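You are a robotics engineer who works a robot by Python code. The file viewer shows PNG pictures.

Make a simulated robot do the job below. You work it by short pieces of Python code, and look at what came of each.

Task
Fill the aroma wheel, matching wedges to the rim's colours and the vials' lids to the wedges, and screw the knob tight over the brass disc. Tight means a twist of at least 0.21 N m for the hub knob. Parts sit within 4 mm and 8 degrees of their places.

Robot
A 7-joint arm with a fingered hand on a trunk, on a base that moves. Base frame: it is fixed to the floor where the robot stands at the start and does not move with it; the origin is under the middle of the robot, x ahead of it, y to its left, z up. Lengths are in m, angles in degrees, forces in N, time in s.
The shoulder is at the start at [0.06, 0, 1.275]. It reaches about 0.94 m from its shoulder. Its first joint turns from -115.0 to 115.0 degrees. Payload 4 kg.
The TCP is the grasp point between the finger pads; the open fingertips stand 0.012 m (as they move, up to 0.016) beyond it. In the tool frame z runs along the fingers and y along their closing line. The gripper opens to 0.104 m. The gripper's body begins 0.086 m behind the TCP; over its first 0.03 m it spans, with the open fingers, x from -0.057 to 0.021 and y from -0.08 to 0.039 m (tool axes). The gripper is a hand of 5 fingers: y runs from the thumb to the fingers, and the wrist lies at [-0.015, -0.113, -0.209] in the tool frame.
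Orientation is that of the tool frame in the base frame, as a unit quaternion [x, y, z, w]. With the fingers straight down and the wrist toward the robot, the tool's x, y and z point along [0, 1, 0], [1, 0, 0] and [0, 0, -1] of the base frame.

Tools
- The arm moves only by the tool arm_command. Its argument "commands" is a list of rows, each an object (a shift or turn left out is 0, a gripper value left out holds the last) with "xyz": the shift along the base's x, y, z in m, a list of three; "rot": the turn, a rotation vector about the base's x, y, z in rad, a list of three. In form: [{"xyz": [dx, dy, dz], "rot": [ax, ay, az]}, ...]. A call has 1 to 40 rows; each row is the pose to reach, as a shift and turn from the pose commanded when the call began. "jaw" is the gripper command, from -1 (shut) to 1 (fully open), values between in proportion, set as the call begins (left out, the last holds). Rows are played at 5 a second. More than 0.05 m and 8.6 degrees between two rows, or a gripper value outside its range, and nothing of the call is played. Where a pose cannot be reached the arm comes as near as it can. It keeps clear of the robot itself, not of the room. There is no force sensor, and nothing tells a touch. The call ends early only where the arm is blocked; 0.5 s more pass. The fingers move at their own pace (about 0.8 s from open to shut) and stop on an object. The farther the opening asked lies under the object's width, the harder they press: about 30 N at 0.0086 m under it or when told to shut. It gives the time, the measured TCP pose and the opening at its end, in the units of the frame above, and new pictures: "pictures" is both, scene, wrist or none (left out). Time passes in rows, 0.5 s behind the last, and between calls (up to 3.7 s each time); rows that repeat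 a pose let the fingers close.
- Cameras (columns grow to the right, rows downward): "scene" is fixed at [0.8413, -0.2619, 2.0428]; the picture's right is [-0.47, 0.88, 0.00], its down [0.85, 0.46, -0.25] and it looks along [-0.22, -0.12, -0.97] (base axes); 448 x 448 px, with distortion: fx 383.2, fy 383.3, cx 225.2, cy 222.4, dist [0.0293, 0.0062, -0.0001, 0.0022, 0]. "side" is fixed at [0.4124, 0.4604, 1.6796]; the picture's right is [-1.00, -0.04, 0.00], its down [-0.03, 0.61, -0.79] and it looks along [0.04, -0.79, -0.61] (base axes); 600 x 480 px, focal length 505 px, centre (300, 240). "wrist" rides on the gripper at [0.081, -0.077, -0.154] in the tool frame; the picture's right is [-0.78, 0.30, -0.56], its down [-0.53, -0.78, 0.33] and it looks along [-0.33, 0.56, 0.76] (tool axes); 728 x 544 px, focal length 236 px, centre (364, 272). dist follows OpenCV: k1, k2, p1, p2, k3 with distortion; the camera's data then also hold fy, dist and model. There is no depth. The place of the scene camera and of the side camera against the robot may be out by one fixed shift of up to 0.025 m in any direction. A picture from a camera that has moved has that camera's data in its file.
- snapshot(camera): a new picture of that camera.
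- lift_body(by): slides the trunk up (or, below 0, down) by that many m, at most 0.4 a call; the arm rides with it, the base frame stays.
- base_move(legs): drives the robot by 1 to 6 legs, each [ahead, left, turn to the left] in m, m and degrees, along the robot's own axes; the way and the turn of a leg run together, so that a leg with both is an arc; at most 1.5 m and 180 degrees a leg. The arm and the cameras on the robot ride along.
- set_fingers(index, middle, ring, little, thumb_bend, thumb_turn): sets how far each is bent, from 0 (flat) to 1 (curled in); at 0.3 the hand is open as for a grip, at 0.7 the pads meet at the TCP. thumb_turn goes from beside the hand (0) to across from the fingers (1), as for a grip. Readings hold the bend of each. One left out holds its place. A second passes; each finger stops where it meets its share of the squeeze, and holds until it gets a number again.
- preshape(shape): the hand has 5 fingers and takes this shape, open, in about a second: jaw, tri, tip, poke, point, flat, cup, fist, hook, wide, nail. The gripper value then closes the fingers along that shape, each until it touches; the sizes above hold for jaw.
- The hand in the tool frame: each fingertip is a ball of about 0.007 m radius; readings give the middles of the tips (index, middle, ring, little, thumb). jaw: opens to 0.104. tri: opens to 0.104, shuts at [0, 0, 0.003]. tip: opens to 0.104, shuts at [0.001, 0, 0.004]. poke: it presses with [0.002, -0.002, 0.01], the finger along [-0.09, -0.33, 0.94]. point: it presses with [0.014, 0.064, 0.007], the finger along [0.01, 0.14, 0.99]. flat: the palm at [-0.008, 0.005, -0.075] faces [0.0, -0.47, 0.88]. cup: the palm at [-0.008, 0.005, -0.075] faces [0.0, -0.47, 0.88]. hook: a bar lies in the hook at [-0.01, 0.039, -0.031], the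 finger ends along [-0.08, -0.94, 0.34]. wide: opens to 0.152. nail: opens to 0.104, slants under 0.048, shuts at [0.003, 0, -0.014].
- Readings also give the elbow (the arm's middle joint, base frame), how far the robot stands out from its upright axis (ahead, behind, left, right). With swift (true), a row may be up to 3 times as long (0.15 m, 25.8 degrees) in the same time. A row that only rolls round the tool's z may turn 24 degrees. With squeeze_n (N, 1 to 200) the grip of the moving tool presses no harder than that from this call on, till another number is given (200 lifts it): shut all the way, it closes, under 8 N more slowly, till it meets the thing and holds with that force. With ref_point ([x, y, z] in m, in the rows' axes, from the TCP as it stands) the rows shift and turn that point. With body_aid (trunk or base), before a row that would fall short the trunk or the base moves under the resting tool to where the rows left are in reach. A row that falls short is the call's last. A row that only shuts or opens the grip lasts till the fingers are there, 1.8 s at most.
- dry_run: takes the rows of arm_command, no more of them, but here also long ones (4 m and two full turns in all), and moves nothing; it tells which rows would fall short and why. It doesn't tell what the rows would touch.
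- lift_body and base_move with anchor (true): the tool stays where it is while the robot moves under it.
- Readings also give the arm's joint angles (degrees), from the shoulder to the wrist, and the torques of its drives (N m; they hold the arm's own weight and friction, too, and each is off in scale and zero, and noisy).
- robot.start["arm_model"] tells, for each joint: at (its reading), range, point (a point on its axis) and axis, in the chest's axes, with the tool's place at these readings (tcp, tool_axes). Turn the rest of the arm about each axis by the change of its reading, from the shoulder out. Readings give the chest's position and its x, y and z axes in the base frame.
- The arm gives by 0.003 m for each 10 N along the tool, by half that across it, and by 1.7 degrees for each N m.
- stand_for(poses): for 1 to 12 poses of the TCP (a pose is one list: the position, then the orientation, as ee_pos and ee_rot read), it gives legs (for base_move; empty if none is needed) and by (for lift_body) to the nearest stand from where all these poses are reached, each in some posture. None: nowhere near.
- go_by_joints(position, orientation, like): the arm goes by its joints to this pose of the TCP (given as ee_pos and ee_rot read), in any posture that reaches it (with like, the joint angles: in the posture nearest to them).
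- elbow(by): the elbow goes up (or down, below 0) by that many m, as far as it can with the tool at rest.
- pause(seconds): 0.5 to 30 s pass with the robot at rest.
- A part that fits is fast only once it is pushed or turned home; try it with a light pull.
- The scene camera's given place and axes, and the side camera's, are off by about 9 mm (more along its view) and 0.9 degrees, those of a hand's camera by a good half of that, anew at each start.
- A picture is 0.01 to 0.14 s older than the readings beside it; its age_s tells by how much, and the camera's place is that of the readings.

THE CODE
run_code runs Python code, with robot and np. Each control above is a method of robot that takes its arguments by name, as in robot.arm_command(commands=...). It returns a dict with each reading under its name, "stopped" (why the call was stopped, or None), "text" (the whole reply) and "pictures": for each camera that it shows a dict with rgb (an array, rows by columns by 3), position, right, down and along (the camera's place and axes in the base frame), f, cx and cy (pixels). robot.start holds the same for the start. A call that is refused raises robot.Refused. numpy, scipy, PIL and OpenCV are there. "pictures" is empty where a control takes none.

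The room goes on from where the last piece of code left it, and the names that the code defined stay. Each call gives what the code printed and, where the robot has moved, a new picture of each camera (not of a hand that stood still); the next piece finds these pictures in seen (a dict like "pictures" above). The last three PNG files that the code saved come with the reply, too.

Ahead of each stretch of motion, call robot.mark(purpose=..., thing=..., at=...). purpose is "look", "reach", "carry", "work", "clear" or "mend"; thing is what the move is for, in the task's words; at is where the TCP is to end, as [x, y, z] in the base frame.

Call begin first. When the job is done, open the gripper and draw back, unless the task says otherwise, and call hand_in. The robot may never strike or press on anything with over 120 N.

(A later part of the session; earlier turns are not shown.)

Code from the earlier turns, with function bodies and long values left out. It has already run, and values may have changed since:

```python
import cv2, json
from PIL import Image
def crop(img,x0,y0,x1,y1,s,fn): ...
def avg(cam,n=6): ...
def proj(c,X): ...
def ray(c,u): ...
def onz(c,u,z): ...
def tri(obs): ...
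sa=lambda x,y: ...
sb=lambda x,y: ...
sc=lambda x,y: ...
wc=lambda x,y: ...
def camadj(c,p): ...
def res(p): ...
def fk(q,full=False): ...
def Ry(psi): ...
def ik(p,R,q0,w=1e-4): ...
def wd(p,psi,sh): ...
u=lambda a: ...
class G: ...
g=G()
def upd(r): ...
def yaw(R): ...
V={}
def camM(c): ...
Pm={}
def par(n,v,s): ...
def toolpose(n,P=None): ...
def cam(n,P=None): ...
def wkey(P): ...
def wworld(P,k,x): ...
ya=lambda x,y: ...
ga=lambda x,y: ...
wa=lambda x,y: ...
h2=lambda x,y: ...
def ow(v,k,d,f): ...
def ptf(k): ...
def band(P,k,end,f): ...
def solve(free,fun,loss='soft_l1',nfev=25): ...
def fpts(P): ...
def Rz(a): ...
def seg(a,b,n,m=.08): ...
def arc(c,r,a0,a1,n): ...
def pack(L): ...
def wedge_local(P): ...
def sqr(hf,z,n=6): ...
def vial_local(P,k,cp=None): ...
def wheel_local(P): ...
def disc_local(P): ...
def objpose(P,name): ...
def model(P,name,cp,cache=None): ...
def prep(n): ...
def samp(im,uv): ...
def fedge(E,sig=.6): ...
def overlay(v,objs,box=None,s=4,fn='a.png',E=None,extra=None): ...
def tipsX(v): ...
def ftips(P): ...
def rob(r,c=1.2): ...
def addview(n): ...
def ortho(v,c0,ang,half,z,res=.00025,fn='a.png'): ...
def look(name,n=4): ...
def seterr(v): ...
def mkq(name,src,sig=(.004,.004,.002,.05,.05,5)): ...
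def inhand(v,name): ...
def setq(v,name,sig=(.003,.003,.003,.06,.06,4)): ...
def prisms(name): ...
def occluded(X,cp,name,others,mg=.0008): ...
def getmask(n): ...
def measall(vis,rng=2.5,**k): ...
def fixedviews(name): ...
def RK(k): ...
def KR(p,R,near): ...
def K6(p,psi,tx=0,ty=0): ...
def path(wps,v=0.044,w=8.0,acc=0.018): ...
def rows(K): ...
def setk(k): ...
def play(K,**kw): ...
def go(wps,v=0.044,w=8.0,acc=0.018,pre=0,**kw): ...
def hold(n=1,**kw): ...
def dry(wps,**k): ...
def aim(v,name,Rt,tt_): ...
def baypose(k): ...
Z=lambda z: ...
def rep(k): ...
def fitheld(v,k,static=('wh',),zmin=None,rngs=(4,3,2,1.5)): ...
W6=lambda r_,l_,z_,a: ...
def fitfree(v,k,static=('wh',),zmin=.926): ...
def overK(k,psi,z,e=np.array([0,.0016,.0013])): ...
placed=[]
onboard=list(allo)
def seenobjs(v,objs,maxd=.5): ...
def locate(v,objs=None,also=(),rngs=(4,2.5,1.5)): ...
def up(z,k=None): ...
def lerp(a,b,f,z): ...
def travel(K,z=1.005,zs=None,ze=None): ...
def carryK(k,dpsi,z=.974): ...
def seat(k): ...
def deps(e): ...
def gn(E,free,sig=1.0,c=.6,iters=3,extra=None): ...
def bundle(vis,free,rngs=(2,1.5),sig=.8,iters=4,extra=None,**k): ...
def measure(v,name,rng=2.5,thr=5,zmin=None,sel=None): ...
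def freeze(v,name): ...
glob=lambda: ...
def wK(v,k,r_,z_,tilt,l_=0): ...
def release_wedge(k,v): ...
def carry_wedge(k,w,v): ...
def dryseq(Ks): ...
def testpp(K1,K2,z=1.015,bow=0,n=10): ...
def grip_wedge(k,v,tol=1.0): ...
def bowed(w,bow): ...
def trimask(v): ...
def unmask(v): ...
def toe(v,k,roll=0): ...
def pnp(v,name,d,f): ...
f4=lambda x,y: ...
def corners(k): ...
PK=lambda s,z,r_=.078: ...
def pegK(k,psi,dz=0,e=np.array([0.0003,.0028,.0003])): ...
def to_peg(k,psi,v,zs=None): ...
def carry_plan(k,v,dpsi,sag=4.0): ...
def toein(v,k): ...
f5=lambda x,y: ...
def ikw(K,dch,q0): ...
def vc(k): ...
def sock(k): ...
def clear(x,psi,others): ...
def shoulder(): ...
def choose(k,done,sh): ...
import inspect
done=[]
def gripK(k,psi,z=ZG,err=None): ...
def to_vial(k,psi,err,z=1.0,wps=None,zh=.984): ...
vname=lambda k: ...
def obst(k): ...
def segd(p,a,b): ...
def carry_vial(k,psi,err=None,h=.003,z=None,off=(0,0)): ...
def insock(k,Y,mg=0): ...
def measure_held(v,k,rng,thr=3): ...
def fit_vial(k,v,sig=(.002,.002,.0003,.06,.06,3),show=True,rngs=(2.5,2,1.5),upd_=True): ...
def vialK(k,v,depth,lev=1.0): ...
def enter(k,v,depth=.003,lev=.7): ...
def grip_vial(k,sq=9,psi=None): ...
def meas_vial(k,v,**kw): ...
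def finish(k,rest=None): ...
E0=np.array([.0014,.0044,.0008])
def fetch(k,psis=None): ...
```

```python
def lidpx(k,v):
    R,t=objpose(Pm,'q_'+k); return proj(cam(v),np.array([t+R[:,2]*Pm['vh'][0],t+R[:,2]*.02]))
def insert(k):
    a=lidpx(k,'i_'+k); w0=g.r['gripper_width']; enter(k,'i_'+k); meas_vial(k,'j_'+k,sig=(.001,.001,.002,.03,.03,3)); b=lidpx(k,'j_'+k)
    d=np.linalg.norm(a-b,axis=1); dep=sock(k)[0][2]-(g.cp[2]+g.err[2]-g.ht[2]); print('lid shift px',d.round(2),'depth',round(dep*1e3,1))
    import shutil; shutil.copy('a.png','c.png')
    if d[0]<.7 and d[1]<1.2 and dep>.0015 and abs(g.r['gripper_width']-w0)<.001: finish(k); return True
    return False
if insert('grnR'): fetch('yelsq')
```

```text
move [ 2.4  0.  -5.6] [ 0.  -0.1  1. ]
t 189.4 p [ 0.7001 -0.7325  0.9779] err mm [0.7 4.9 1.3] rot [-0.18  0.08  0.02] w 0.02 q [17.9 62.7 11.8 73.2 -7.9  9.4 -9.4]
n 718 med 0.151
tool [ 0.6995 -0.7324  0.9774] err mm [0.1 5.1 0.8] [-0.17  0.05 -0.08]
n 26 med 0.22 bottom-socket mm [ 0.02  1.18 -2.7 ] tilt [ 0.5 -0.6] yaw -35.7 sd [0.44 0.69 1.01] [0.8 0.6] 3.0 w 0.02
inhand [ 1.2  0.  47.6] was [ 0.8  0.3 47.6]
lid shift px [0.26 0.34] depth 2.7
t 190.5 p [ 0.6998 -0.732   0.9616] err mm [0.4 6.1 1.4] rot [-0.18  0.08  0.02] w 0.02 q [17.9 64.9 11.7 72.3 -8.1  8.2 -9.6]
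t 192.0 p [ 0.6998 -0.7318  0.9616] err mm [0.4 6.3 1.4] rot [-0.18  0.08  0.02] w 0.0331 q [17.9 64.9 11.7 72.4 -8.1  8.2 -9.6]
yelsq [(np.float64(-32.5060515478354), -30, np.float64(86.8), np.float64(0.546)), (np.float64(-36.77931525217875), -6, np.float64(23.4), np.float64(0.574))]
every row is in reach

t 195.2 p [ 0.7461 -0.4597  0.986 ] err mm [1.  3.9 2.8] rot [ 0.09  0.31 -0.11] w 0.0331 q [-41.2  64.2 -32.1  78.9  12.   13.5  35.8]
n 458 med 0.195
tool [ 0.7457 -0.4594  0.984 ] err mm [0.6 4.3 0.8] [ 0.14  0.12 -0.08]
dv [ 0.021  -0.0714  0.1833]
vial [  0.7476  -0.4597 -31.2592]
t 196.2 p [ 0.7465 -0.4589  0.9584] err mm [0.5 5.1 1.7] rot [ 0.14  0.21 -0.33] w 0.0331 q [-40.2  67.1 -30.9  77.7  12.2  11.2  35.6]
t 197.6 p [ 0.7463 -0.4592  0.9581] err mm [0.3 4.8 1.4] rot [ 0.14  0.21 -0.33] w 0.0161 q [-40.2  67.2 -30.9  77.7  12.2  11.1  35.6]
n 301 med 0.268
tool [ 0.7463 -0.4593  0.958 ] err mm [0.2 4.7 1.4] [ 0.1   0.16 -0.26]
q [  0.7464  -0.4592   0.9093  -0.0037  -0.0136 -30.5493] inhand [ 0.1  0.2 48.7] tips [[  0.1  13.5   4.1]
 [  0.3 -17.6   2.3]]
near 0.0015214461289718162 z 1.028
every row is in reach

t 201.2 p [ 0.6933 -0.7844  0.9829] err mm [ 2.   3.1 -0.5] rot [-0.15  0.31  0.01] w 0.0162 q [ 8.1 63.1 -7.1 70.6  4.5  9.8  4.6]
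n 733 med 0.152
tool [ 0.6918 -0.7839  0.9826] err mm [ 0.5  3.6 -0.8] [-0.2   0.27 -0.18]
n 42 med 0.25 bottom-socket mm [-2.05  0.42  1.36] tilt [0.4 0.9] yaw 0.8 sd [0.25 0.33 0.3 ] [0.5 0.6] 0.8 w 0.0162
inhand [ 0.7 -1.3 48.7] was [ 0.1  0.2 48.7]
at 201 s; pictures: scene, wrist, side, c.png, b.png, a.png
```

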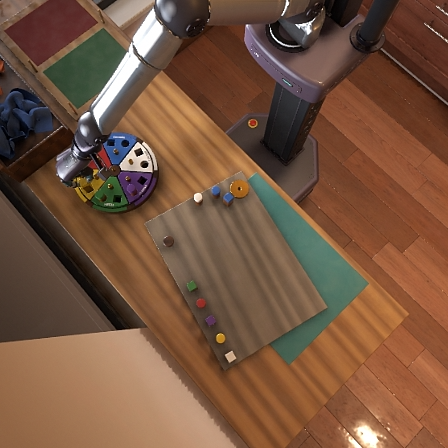

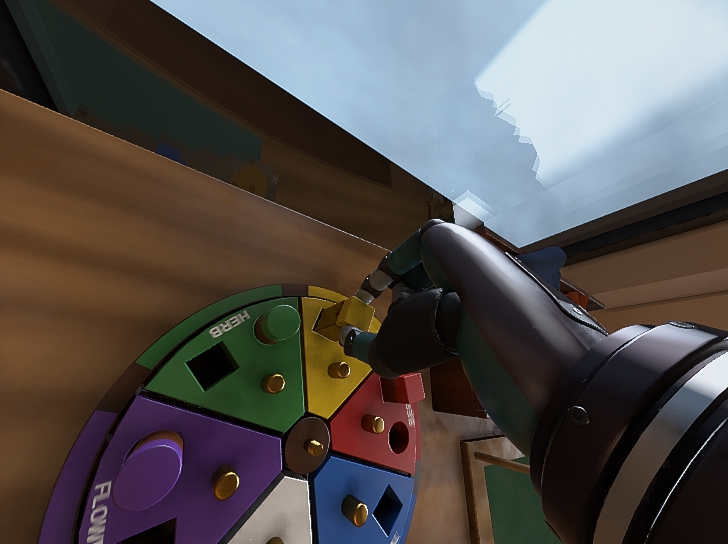

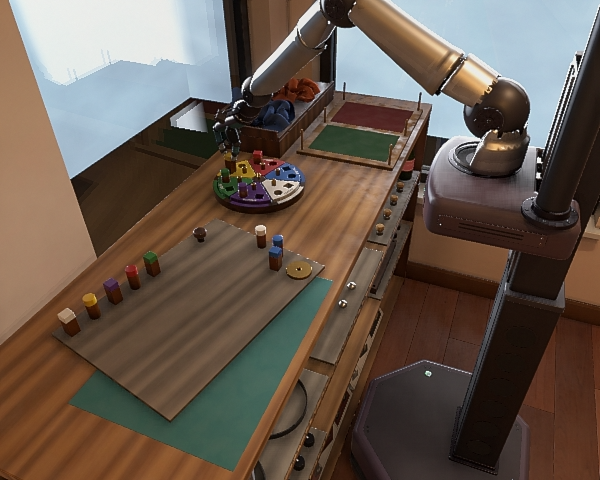

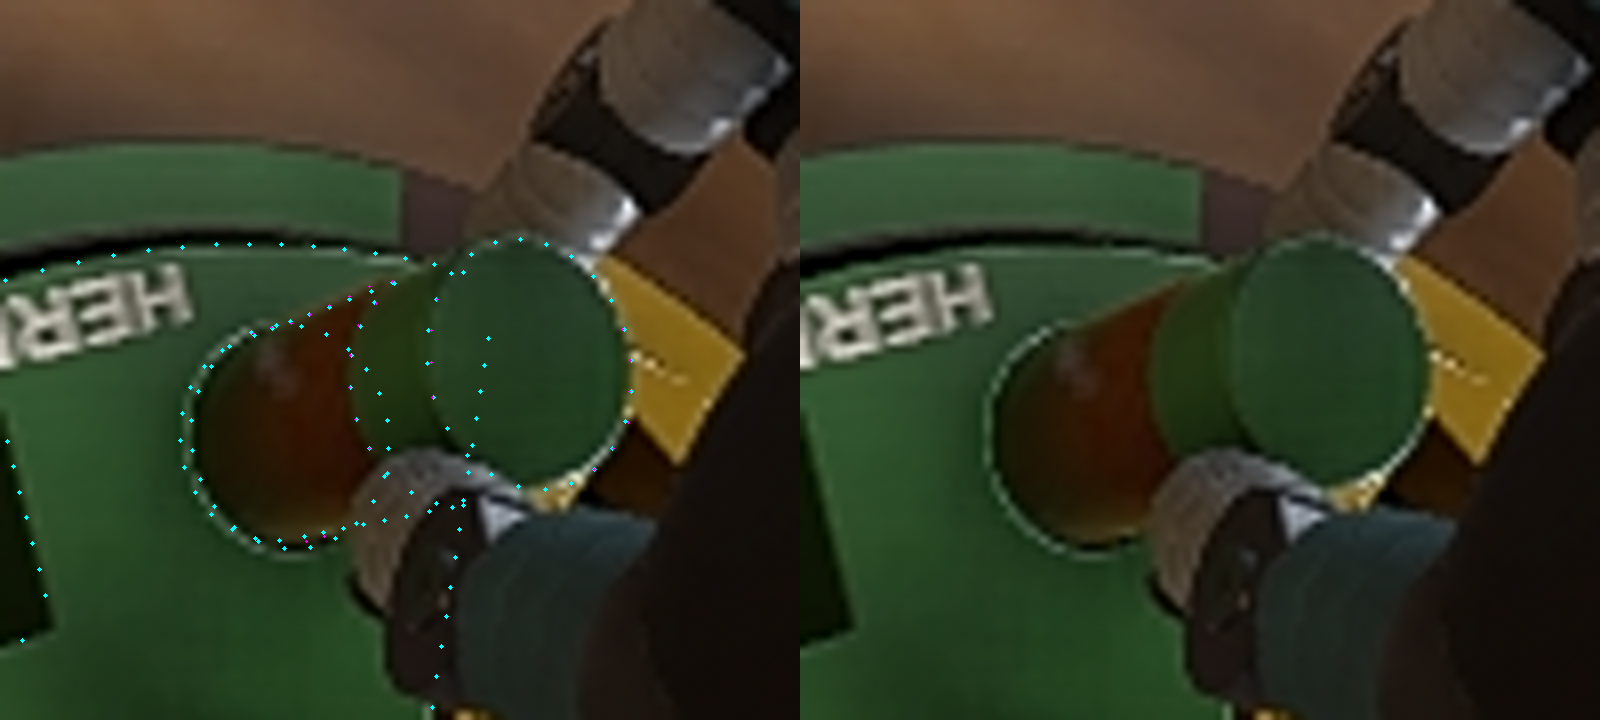

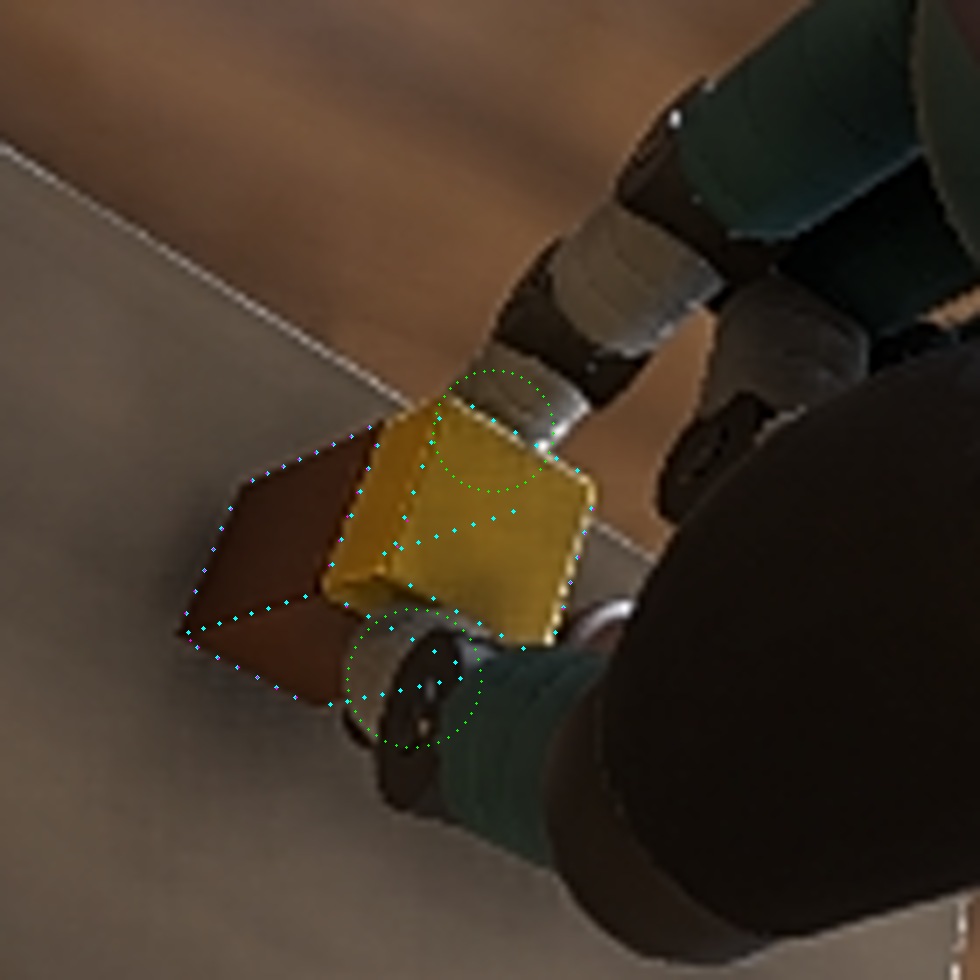

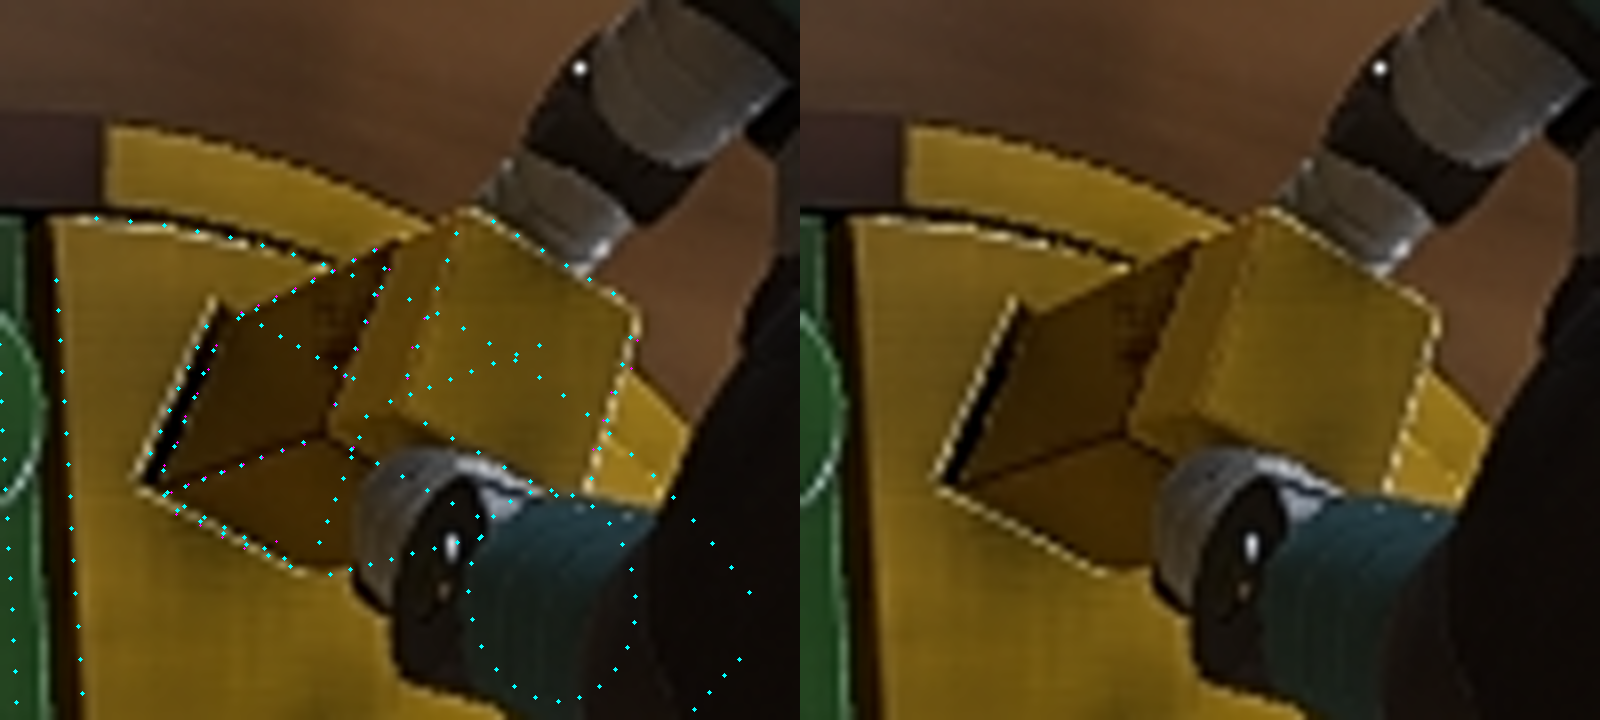

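```python
def zoom(v,box=(305,300,355,350),s=16,gam=.6,gain=1.3):
    x0,y0,x1,y1=box; im=V[v]['rgb'][y0:y1,x0:x1].astype(np.float32)/255
    im=np.clip(im*gain,0,1)**gam; return cv2.resize((im*255).astype(np.uint8),None,fx=s,fy=s,interpolation=cv2.INTER_CUBIC)
a_,b_=zoom('g_yelsq'),zoom('i_yelsq')
for im in (a_,b_):
    for x in range(0,800,80):
        for y in range(0,800,80): cv2.circle(im,(x,y),2,(0,255,255),-1)
Image.fromarray(np.hstack([a_,b_])).save('a.png')
```

```text
at 201 s; pictures: a.png
```

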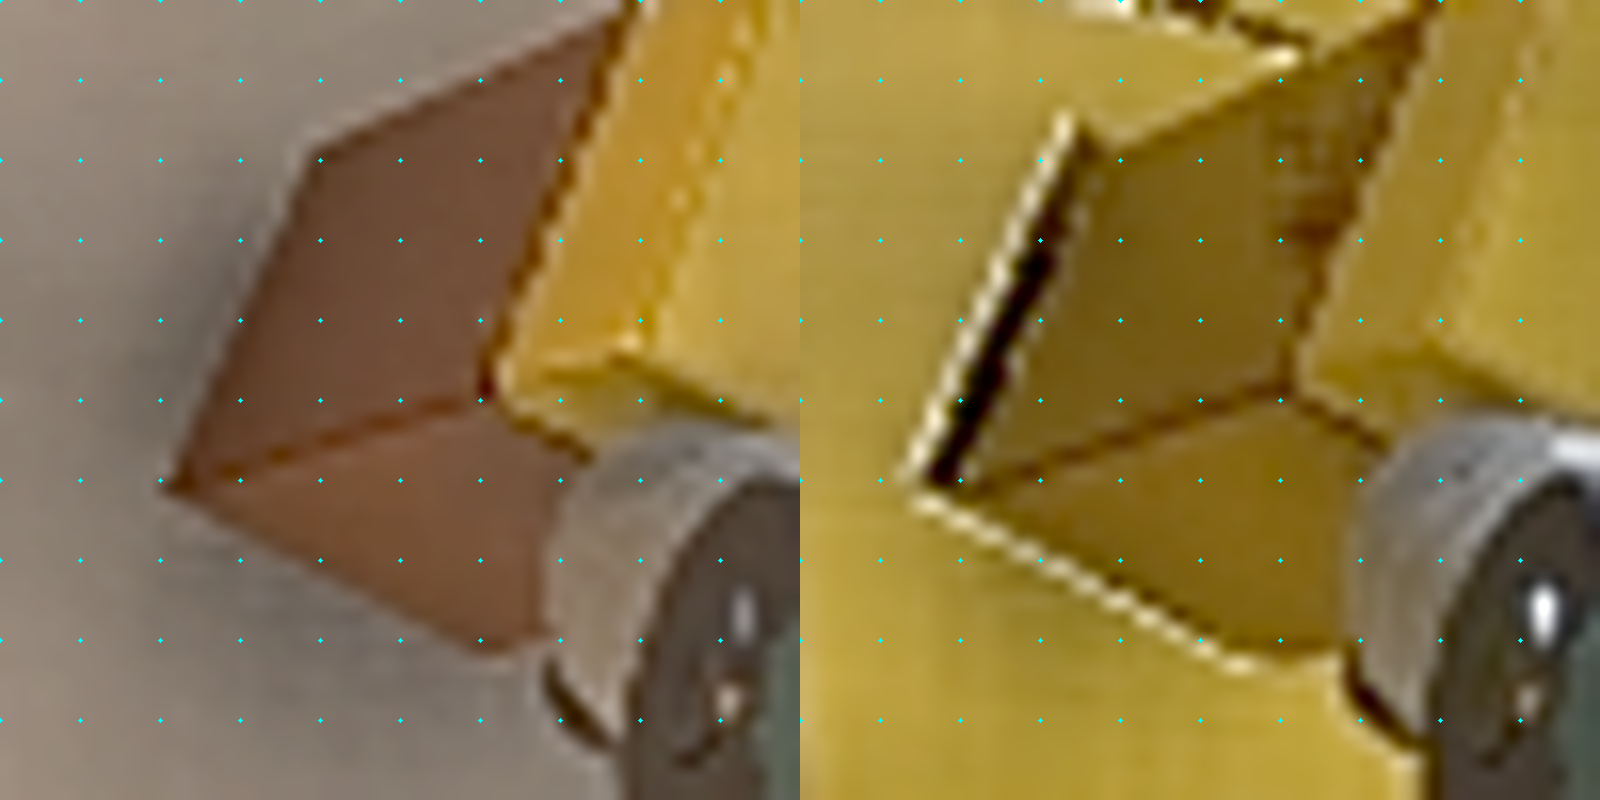

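```python
G0={}
def keepgrasp(k):
    v='g_'+k; q='q_'+k; mkq(q,'p_'+k,(.002,.002,.0003,.03,.03,3)); V[v]['occ']=[]
    for rng in (2.5,2,1.5): E=[measure_held(v,k,rng,ground=True)]; gn(E,[q],.6,.6,4)
    inhand(v,q); e=E[0]; c=cam(v); X=model(Pm,q,c['position'])[0][e['I']]
    G0[k]=dict(ht=g.ht.copy(),hR=g.hR.copy(),d=dict(zip(e['I'],np.sum((e['q']-proj(c,X))*e['n'],1)[:,None]*e['n']))); print('grasp inhand',(g.ht*1e3).round(1),np.degrees(Pm[q][3:5]).round(1))
src=inspect.getsource(measure_held).replace("def measure_held(v,k,rng,thr=3):","def measure_held(v,k,rng,thr=3,ground=False):").replace("ok&=X[:,2]>zt-.0005;","ok&=(X[:,2]>zt-.0005)|ground;").replace("dark=bot&insock(k,Y,.0005)","dark=bot&insock(k,Y,0); ok&=~bot|insock(k,Y,-.0015)|~insock(k,Y,.002)")
exec(src)
def fit_vial(k,v,sig=(.001,.001,.0003,.03,.03,2),show=True,rngs=(2.5,1.5,1.5)):
    q='q_'+k; setq(v,q,sig); h0=g.ht.copy()
    for rng in rngs:
        e=measure_held(v,k,rng); d=np.array([G0[k]['d'].get(i,(0,0)) for i in e['I']]); e['q']=e['q']-np.clip(d,-.6,.6); E=[e]; sd=gn(E,[q],.6,.5,4)
    g.E=E; x,a=sock(k); t=Pm[q]
    print('n',len(g.res),'med',np.median(np.abs(g.res)).round(2),'bottom-socket mm',((t[:3]-x)*1e3).round(2),'tilt',np.degrees(t[3:5]).round(1),'yaw',round((t[5]-a+45)%90-45,1),'sd',(sd[q][:3]*1e3).round(2),np.degrees(sd[q][3:5]).round(1),sd[q][5].round(1),'w',g.r['gripper_width'])
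    inhand(v,q); print('inhand',(g.ht*1e3).round(1),'was',(h0*1e3).round(1))
    if show:
        a_=overlay(v,[q,'W_'+vc(k)],(295,270,395,360),8,None,g.E); b_=overlay(v,[],(295,270,395,360),8,None); Image.fromarray(np.hstack([a_,b_])).save('a.png')
keepgrasp('yelsq'); fit_vial('yelsq','i_yelsq')
Image.fromarray(overlay('i_yelsq',['q_yelsq','W_yellow'],(305,295,365,350),16,None,g.E)).save('b.png')
```

```text
grasp inhand [ 0.1  0.2 48.7] [-0.2 -0.9]
n 37 med 0.13 bottom-socket mm [-1.42 -0.27  1.32] tilt [ 0.1 -0.1] yaw 1.3 sd [0.3  0.41 0.29] [0.6 0.6] 0.7 w 0.0162
inhand [ 0.5 -0.4 48.8] was [ 0.1  0.2 48.7]
at 201 s; pictures: a.png, b.png
```

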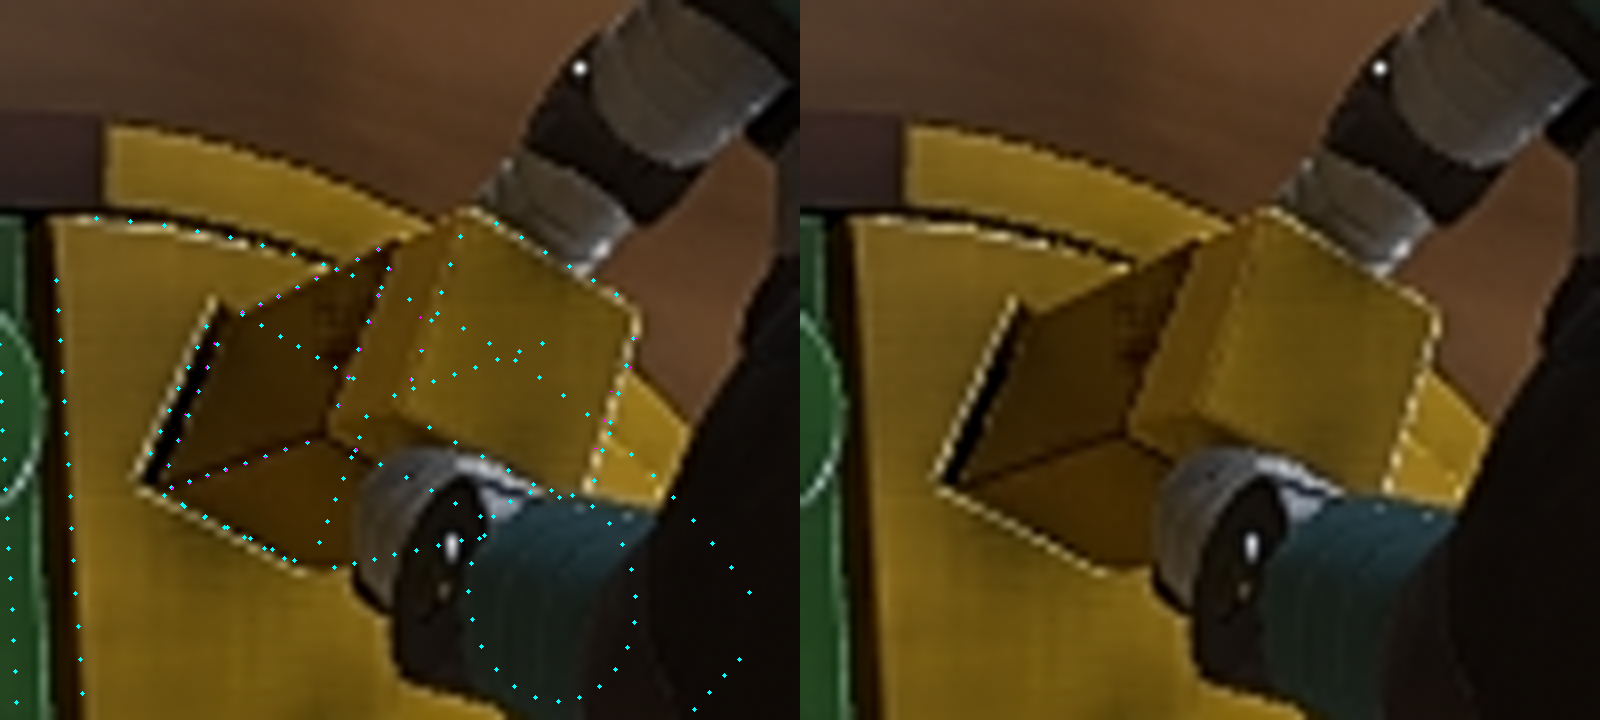

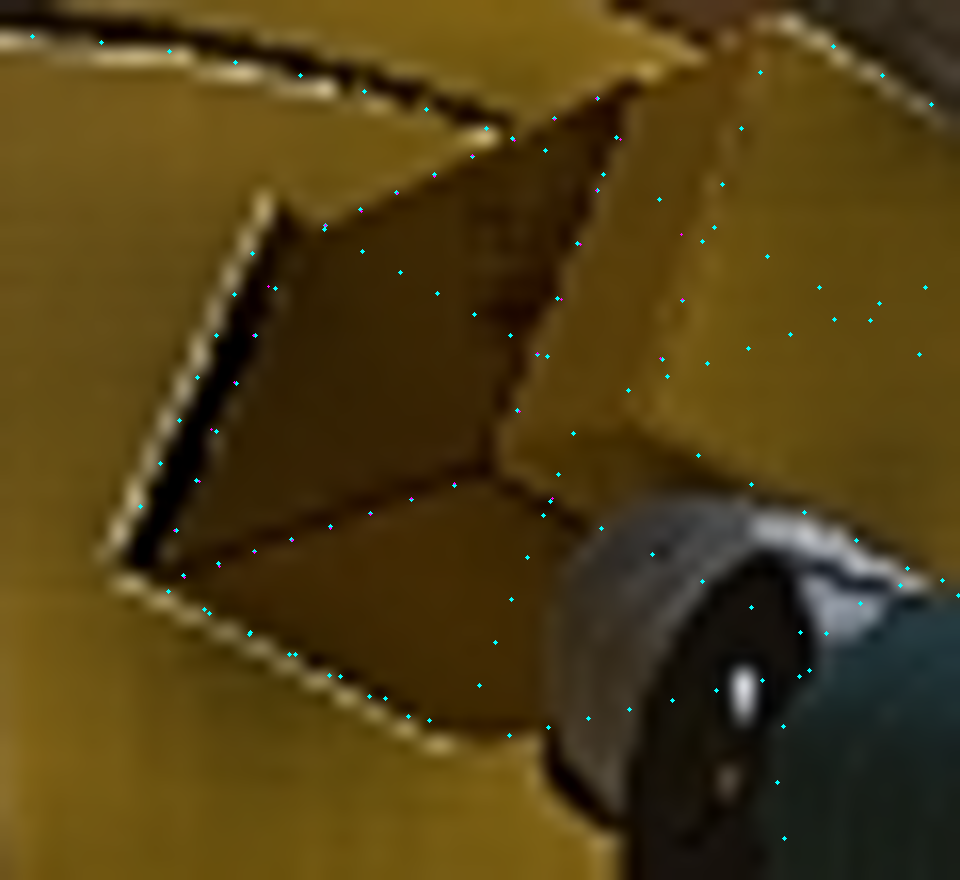

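```python
E0=np.array([.0008,.0044,.0005])
def fetch(k,psis=None):
    c=choose(k,done,shoulder()); print(k,c); psis=psis or (c[0][0],c[1][0])
    if to_vial(k,psis[0],E0) and grip_vial(k):
        keepgrasp(k)
        if carry_vial(k,psis[1],E0,h=.0035): meas_vial(k,'i_'+k)
if insert('yelsq'): fetch('grnsq')
```

```text
move [ 1.5  0.3 -4.3] [-1.3 -0.   0.1]
t 202.5 p [ 0.695  -0.7811  0.9816] err mm [2.3 6.1 2.5] rot [-0.22  0.2   0.2 ] w 0.0162 q [ 6.8 63.7 -8.6 70.1  5.1 10.   6.1]
n 714 med 0.152
tool [ 0.6939 -0.7821  0.9801] err mm [1.1 5.1 1. ] [-0.19  0.27  0.16]
n 31 med 0.15 bottom-socket mm [ 0.19  0.99 -1.98] tilt [0.1 0.8] yaw 0.3 sd [0.33 0.82 1.19] [1.  0.6] 0.8 w 0.0162
inhand [-0.2 -0.5 49.6] was [ 0.5 -0.4 48.8]
lid shift px [0.28 0.28] depth 2.0
t 203.6 p [ 0.6934 -0.7826  0.9641] err mm [0.8 5.2 2.1] rot [-0.22  0.2   0.2 ] w 0.0162 q [ 7.1 65.6 -8.4 69.5  5.2  8.7  6.1]
t 205.1 p [ 0.6932 -0.7821  0.9638] err mm [0.6 5.7 1.8] rot [-0.22  0.2   0.2 ] w 0.0318 q [ 7.  65.6 -8.4 69.5  5.2  8.6  6.1]
grnsq [(np.float64(-32.16987089037676), -38, np.float64(37.0), np.float64(0.612)), (np.float64(23.71169889487129), 48, np.float64(24.3), np.float64(0.579))]
every row is in reach

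t 209.2 p [ 0.8034 -0.37    0.9863] err mm [1.  4.2 2.8] rot [-0.11  0.2   0.17] w 0.0317 q [-47.4  73.2 -37.4  60.   12.4  27.6  45.9]
n 268 med 0.242
tool [ 0.8027 -0.3703  0.9843] err mm [0.2 3.9 0.8] [-0.04  0.31  0.12]
dv [ 0.4555 -0.0611  0.7027]
vial [  0.8044  -0.3698 -30.9722]
t 210.3 p [ 0.8044 -0.3685  0.9583] err mm [1.2 5.2 1.6] rot [-0.27  0.24 -0.11] w 0.0317 q [-46.7  76.2 -36.7  58.5  12.5  25.7  46.1]
t 211.9 p [ 0.8042 -0.3686  0.958 ] err mm [1.  5.1 1.3] rot [-0.27  0.24 -0.11] w 0.0189 q [-46.7  76.3 -36.7  58.6  12.5  25.7  46.1]
n 242 med 0.293
tool [ 0.8034 -0.369   0.9575] err mm [0.2 4.7 0.9] [-0.2   0.31 -0.02]
q [  0.8036  -0.3696   0.9093  -0.008   -0.0225 -29.3419] inhand [-0.1  0.6 48.3] tips [[ -0.1  14.2   4.5]
 [ -0.1 -17.6   3.9]]
grasp inhand [-0.2  0.7 48.3] [-0.6 -1.3]
near 0.04047290958180321 z 1.014
every row is in reach

t 215.6 p [ 0.6816 -0.6918  0.9844] err mm [1.7 5.2 0.6] rot [-0.32  0.35 -0.46] w 0.0172 q [ 38.3  72.3  44.4  69.4 -15.8  30.  -57.2]
n 758 med 0.16
tool [ 0.6817 -0.6915  0.9838] err mm [ 1.8  5.4 -0. ] [-0.35  0.25 -0.27]
n 39 med 0.15 bottom-socket mm [0.13 1.52 3.03] tilt [ 0.9 -0.3] yaw 0.2 sd [0.32 0.3  0.29] [0.4 0.4] 0.7 w 0.0172
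inhand [ 0.8  0.4 48.3] was [-0.2  0.7 48.3]
at 216 s; pictures: scene, wrist, side, c.png, b.png, a.png
```

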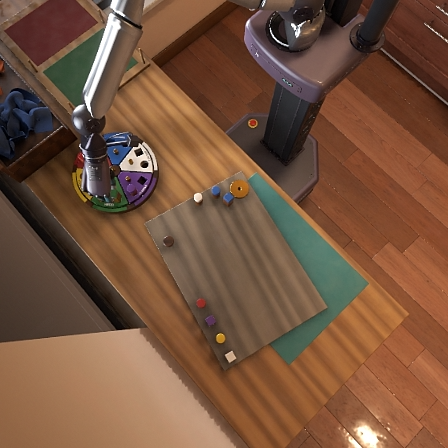

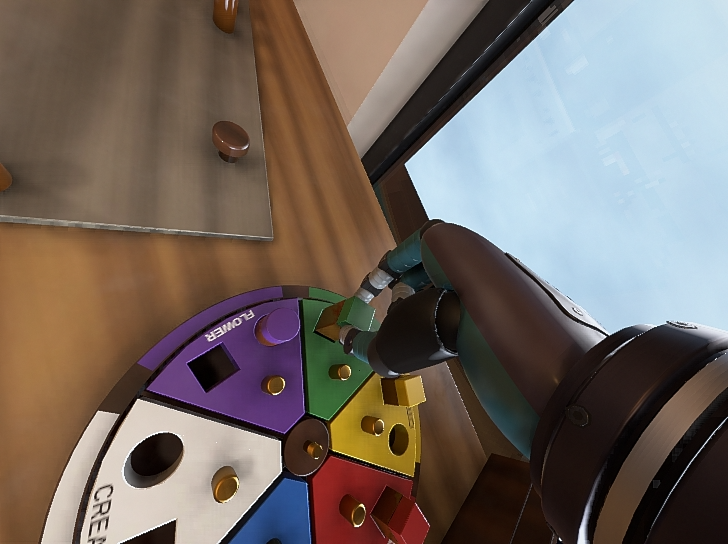

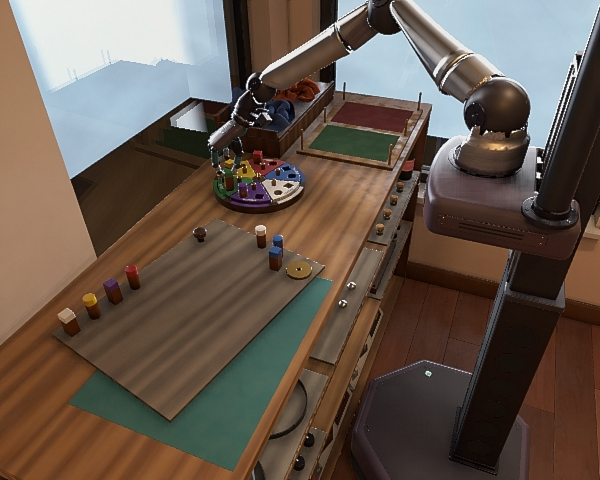

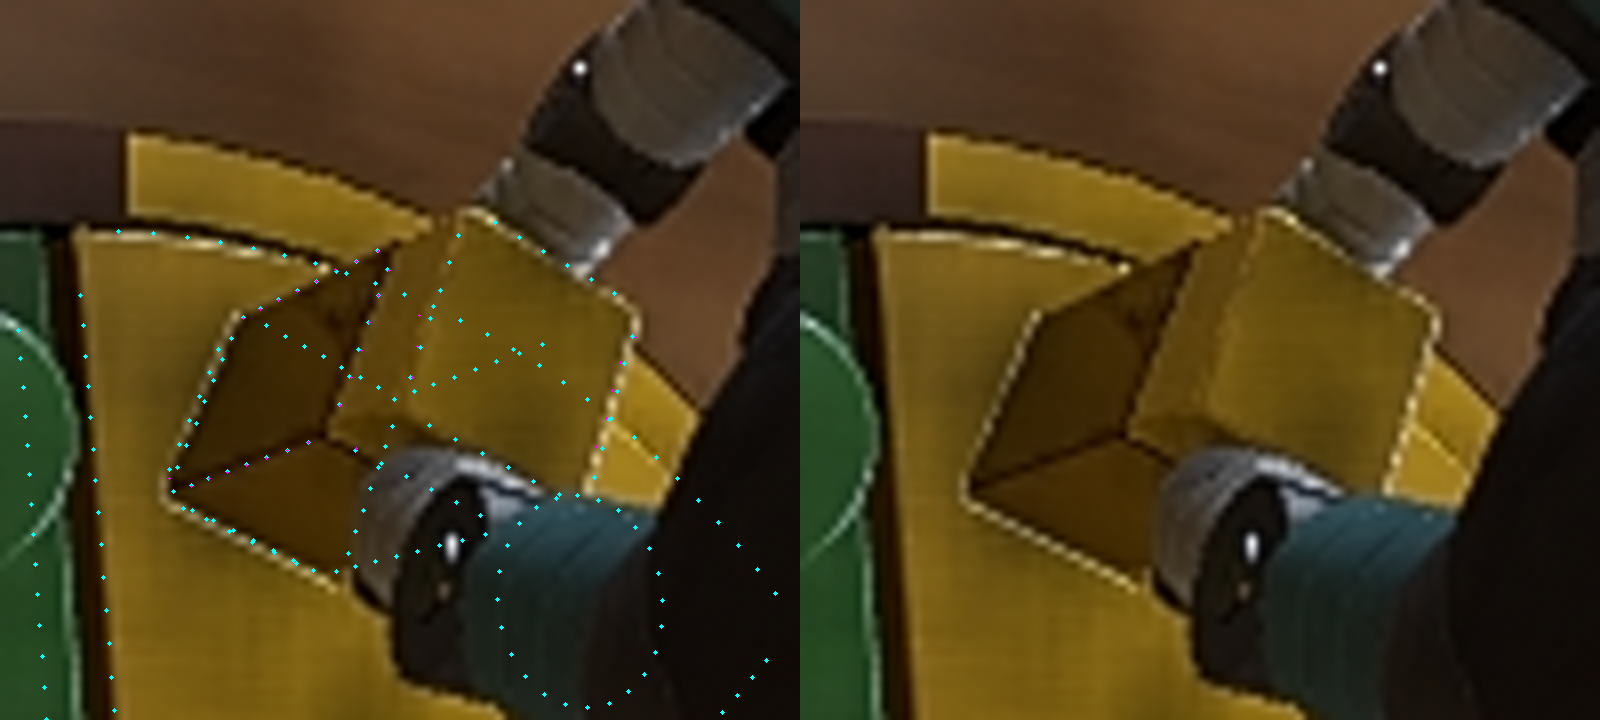

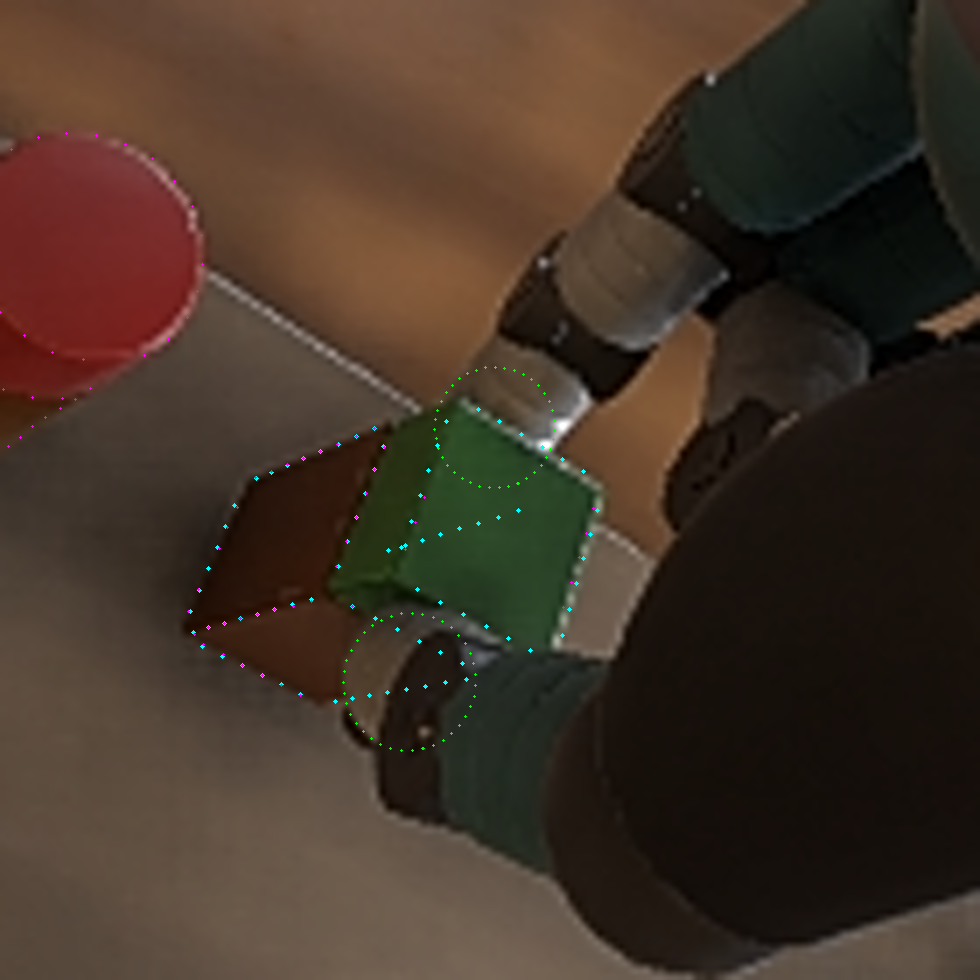

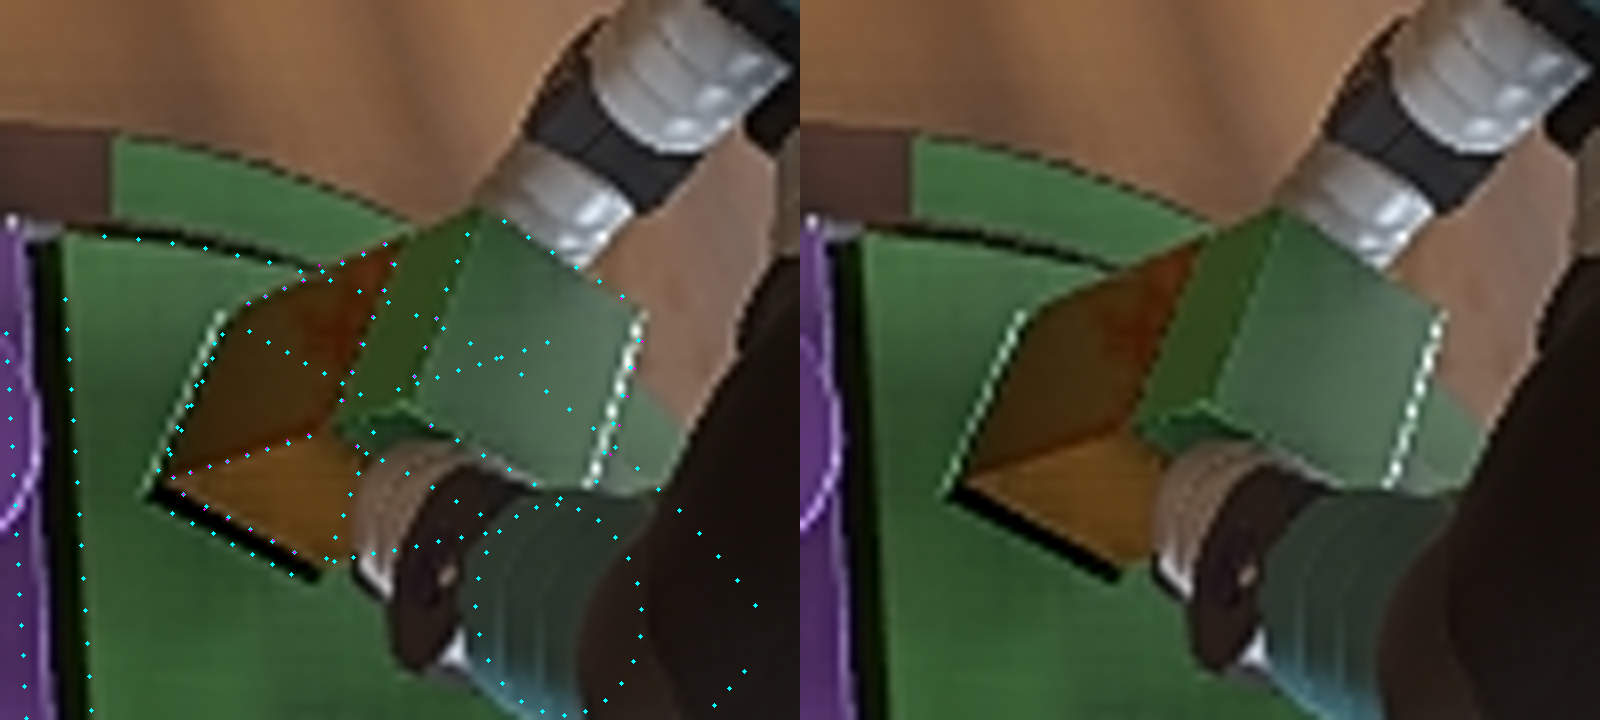

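```python
if insert('grnsq'): fetch('redR')
```

```text
move [ 0.1 -1.  -6. ] [-0.2 -0.6  0.2]
t 216.9 p [ 0.6811 -0.692   0.9787] err mm [1.2 6.  1. ] rot [0.22 0.03 0.  ] w 0.0172 q [ 38.3  73.   44.3  69.1 -15.9  29.8 -57.6]
n 741 med 0.168
tool [ 0.6811 -0.6928  0.9785] err mm [1.2 5.1 0.8] [ 0.25  0.05 -0.06]
n 33 med 0.14 bottom-socket mm [-0.75  0.35 -0.91] tilt [ 0.8 -0.8] yaw -0.1 sd [0.78 0.33 1.04] [0.5 0.8] 0.8 w 0.0172
inhand [ 1.1  0.2 47. ] was [ 0.8  0.4 48.3]
lid shift px [0.21 0.25] depth 0.9
at 217 s; pictures: scene, wrist, side, a.png, c.png
```

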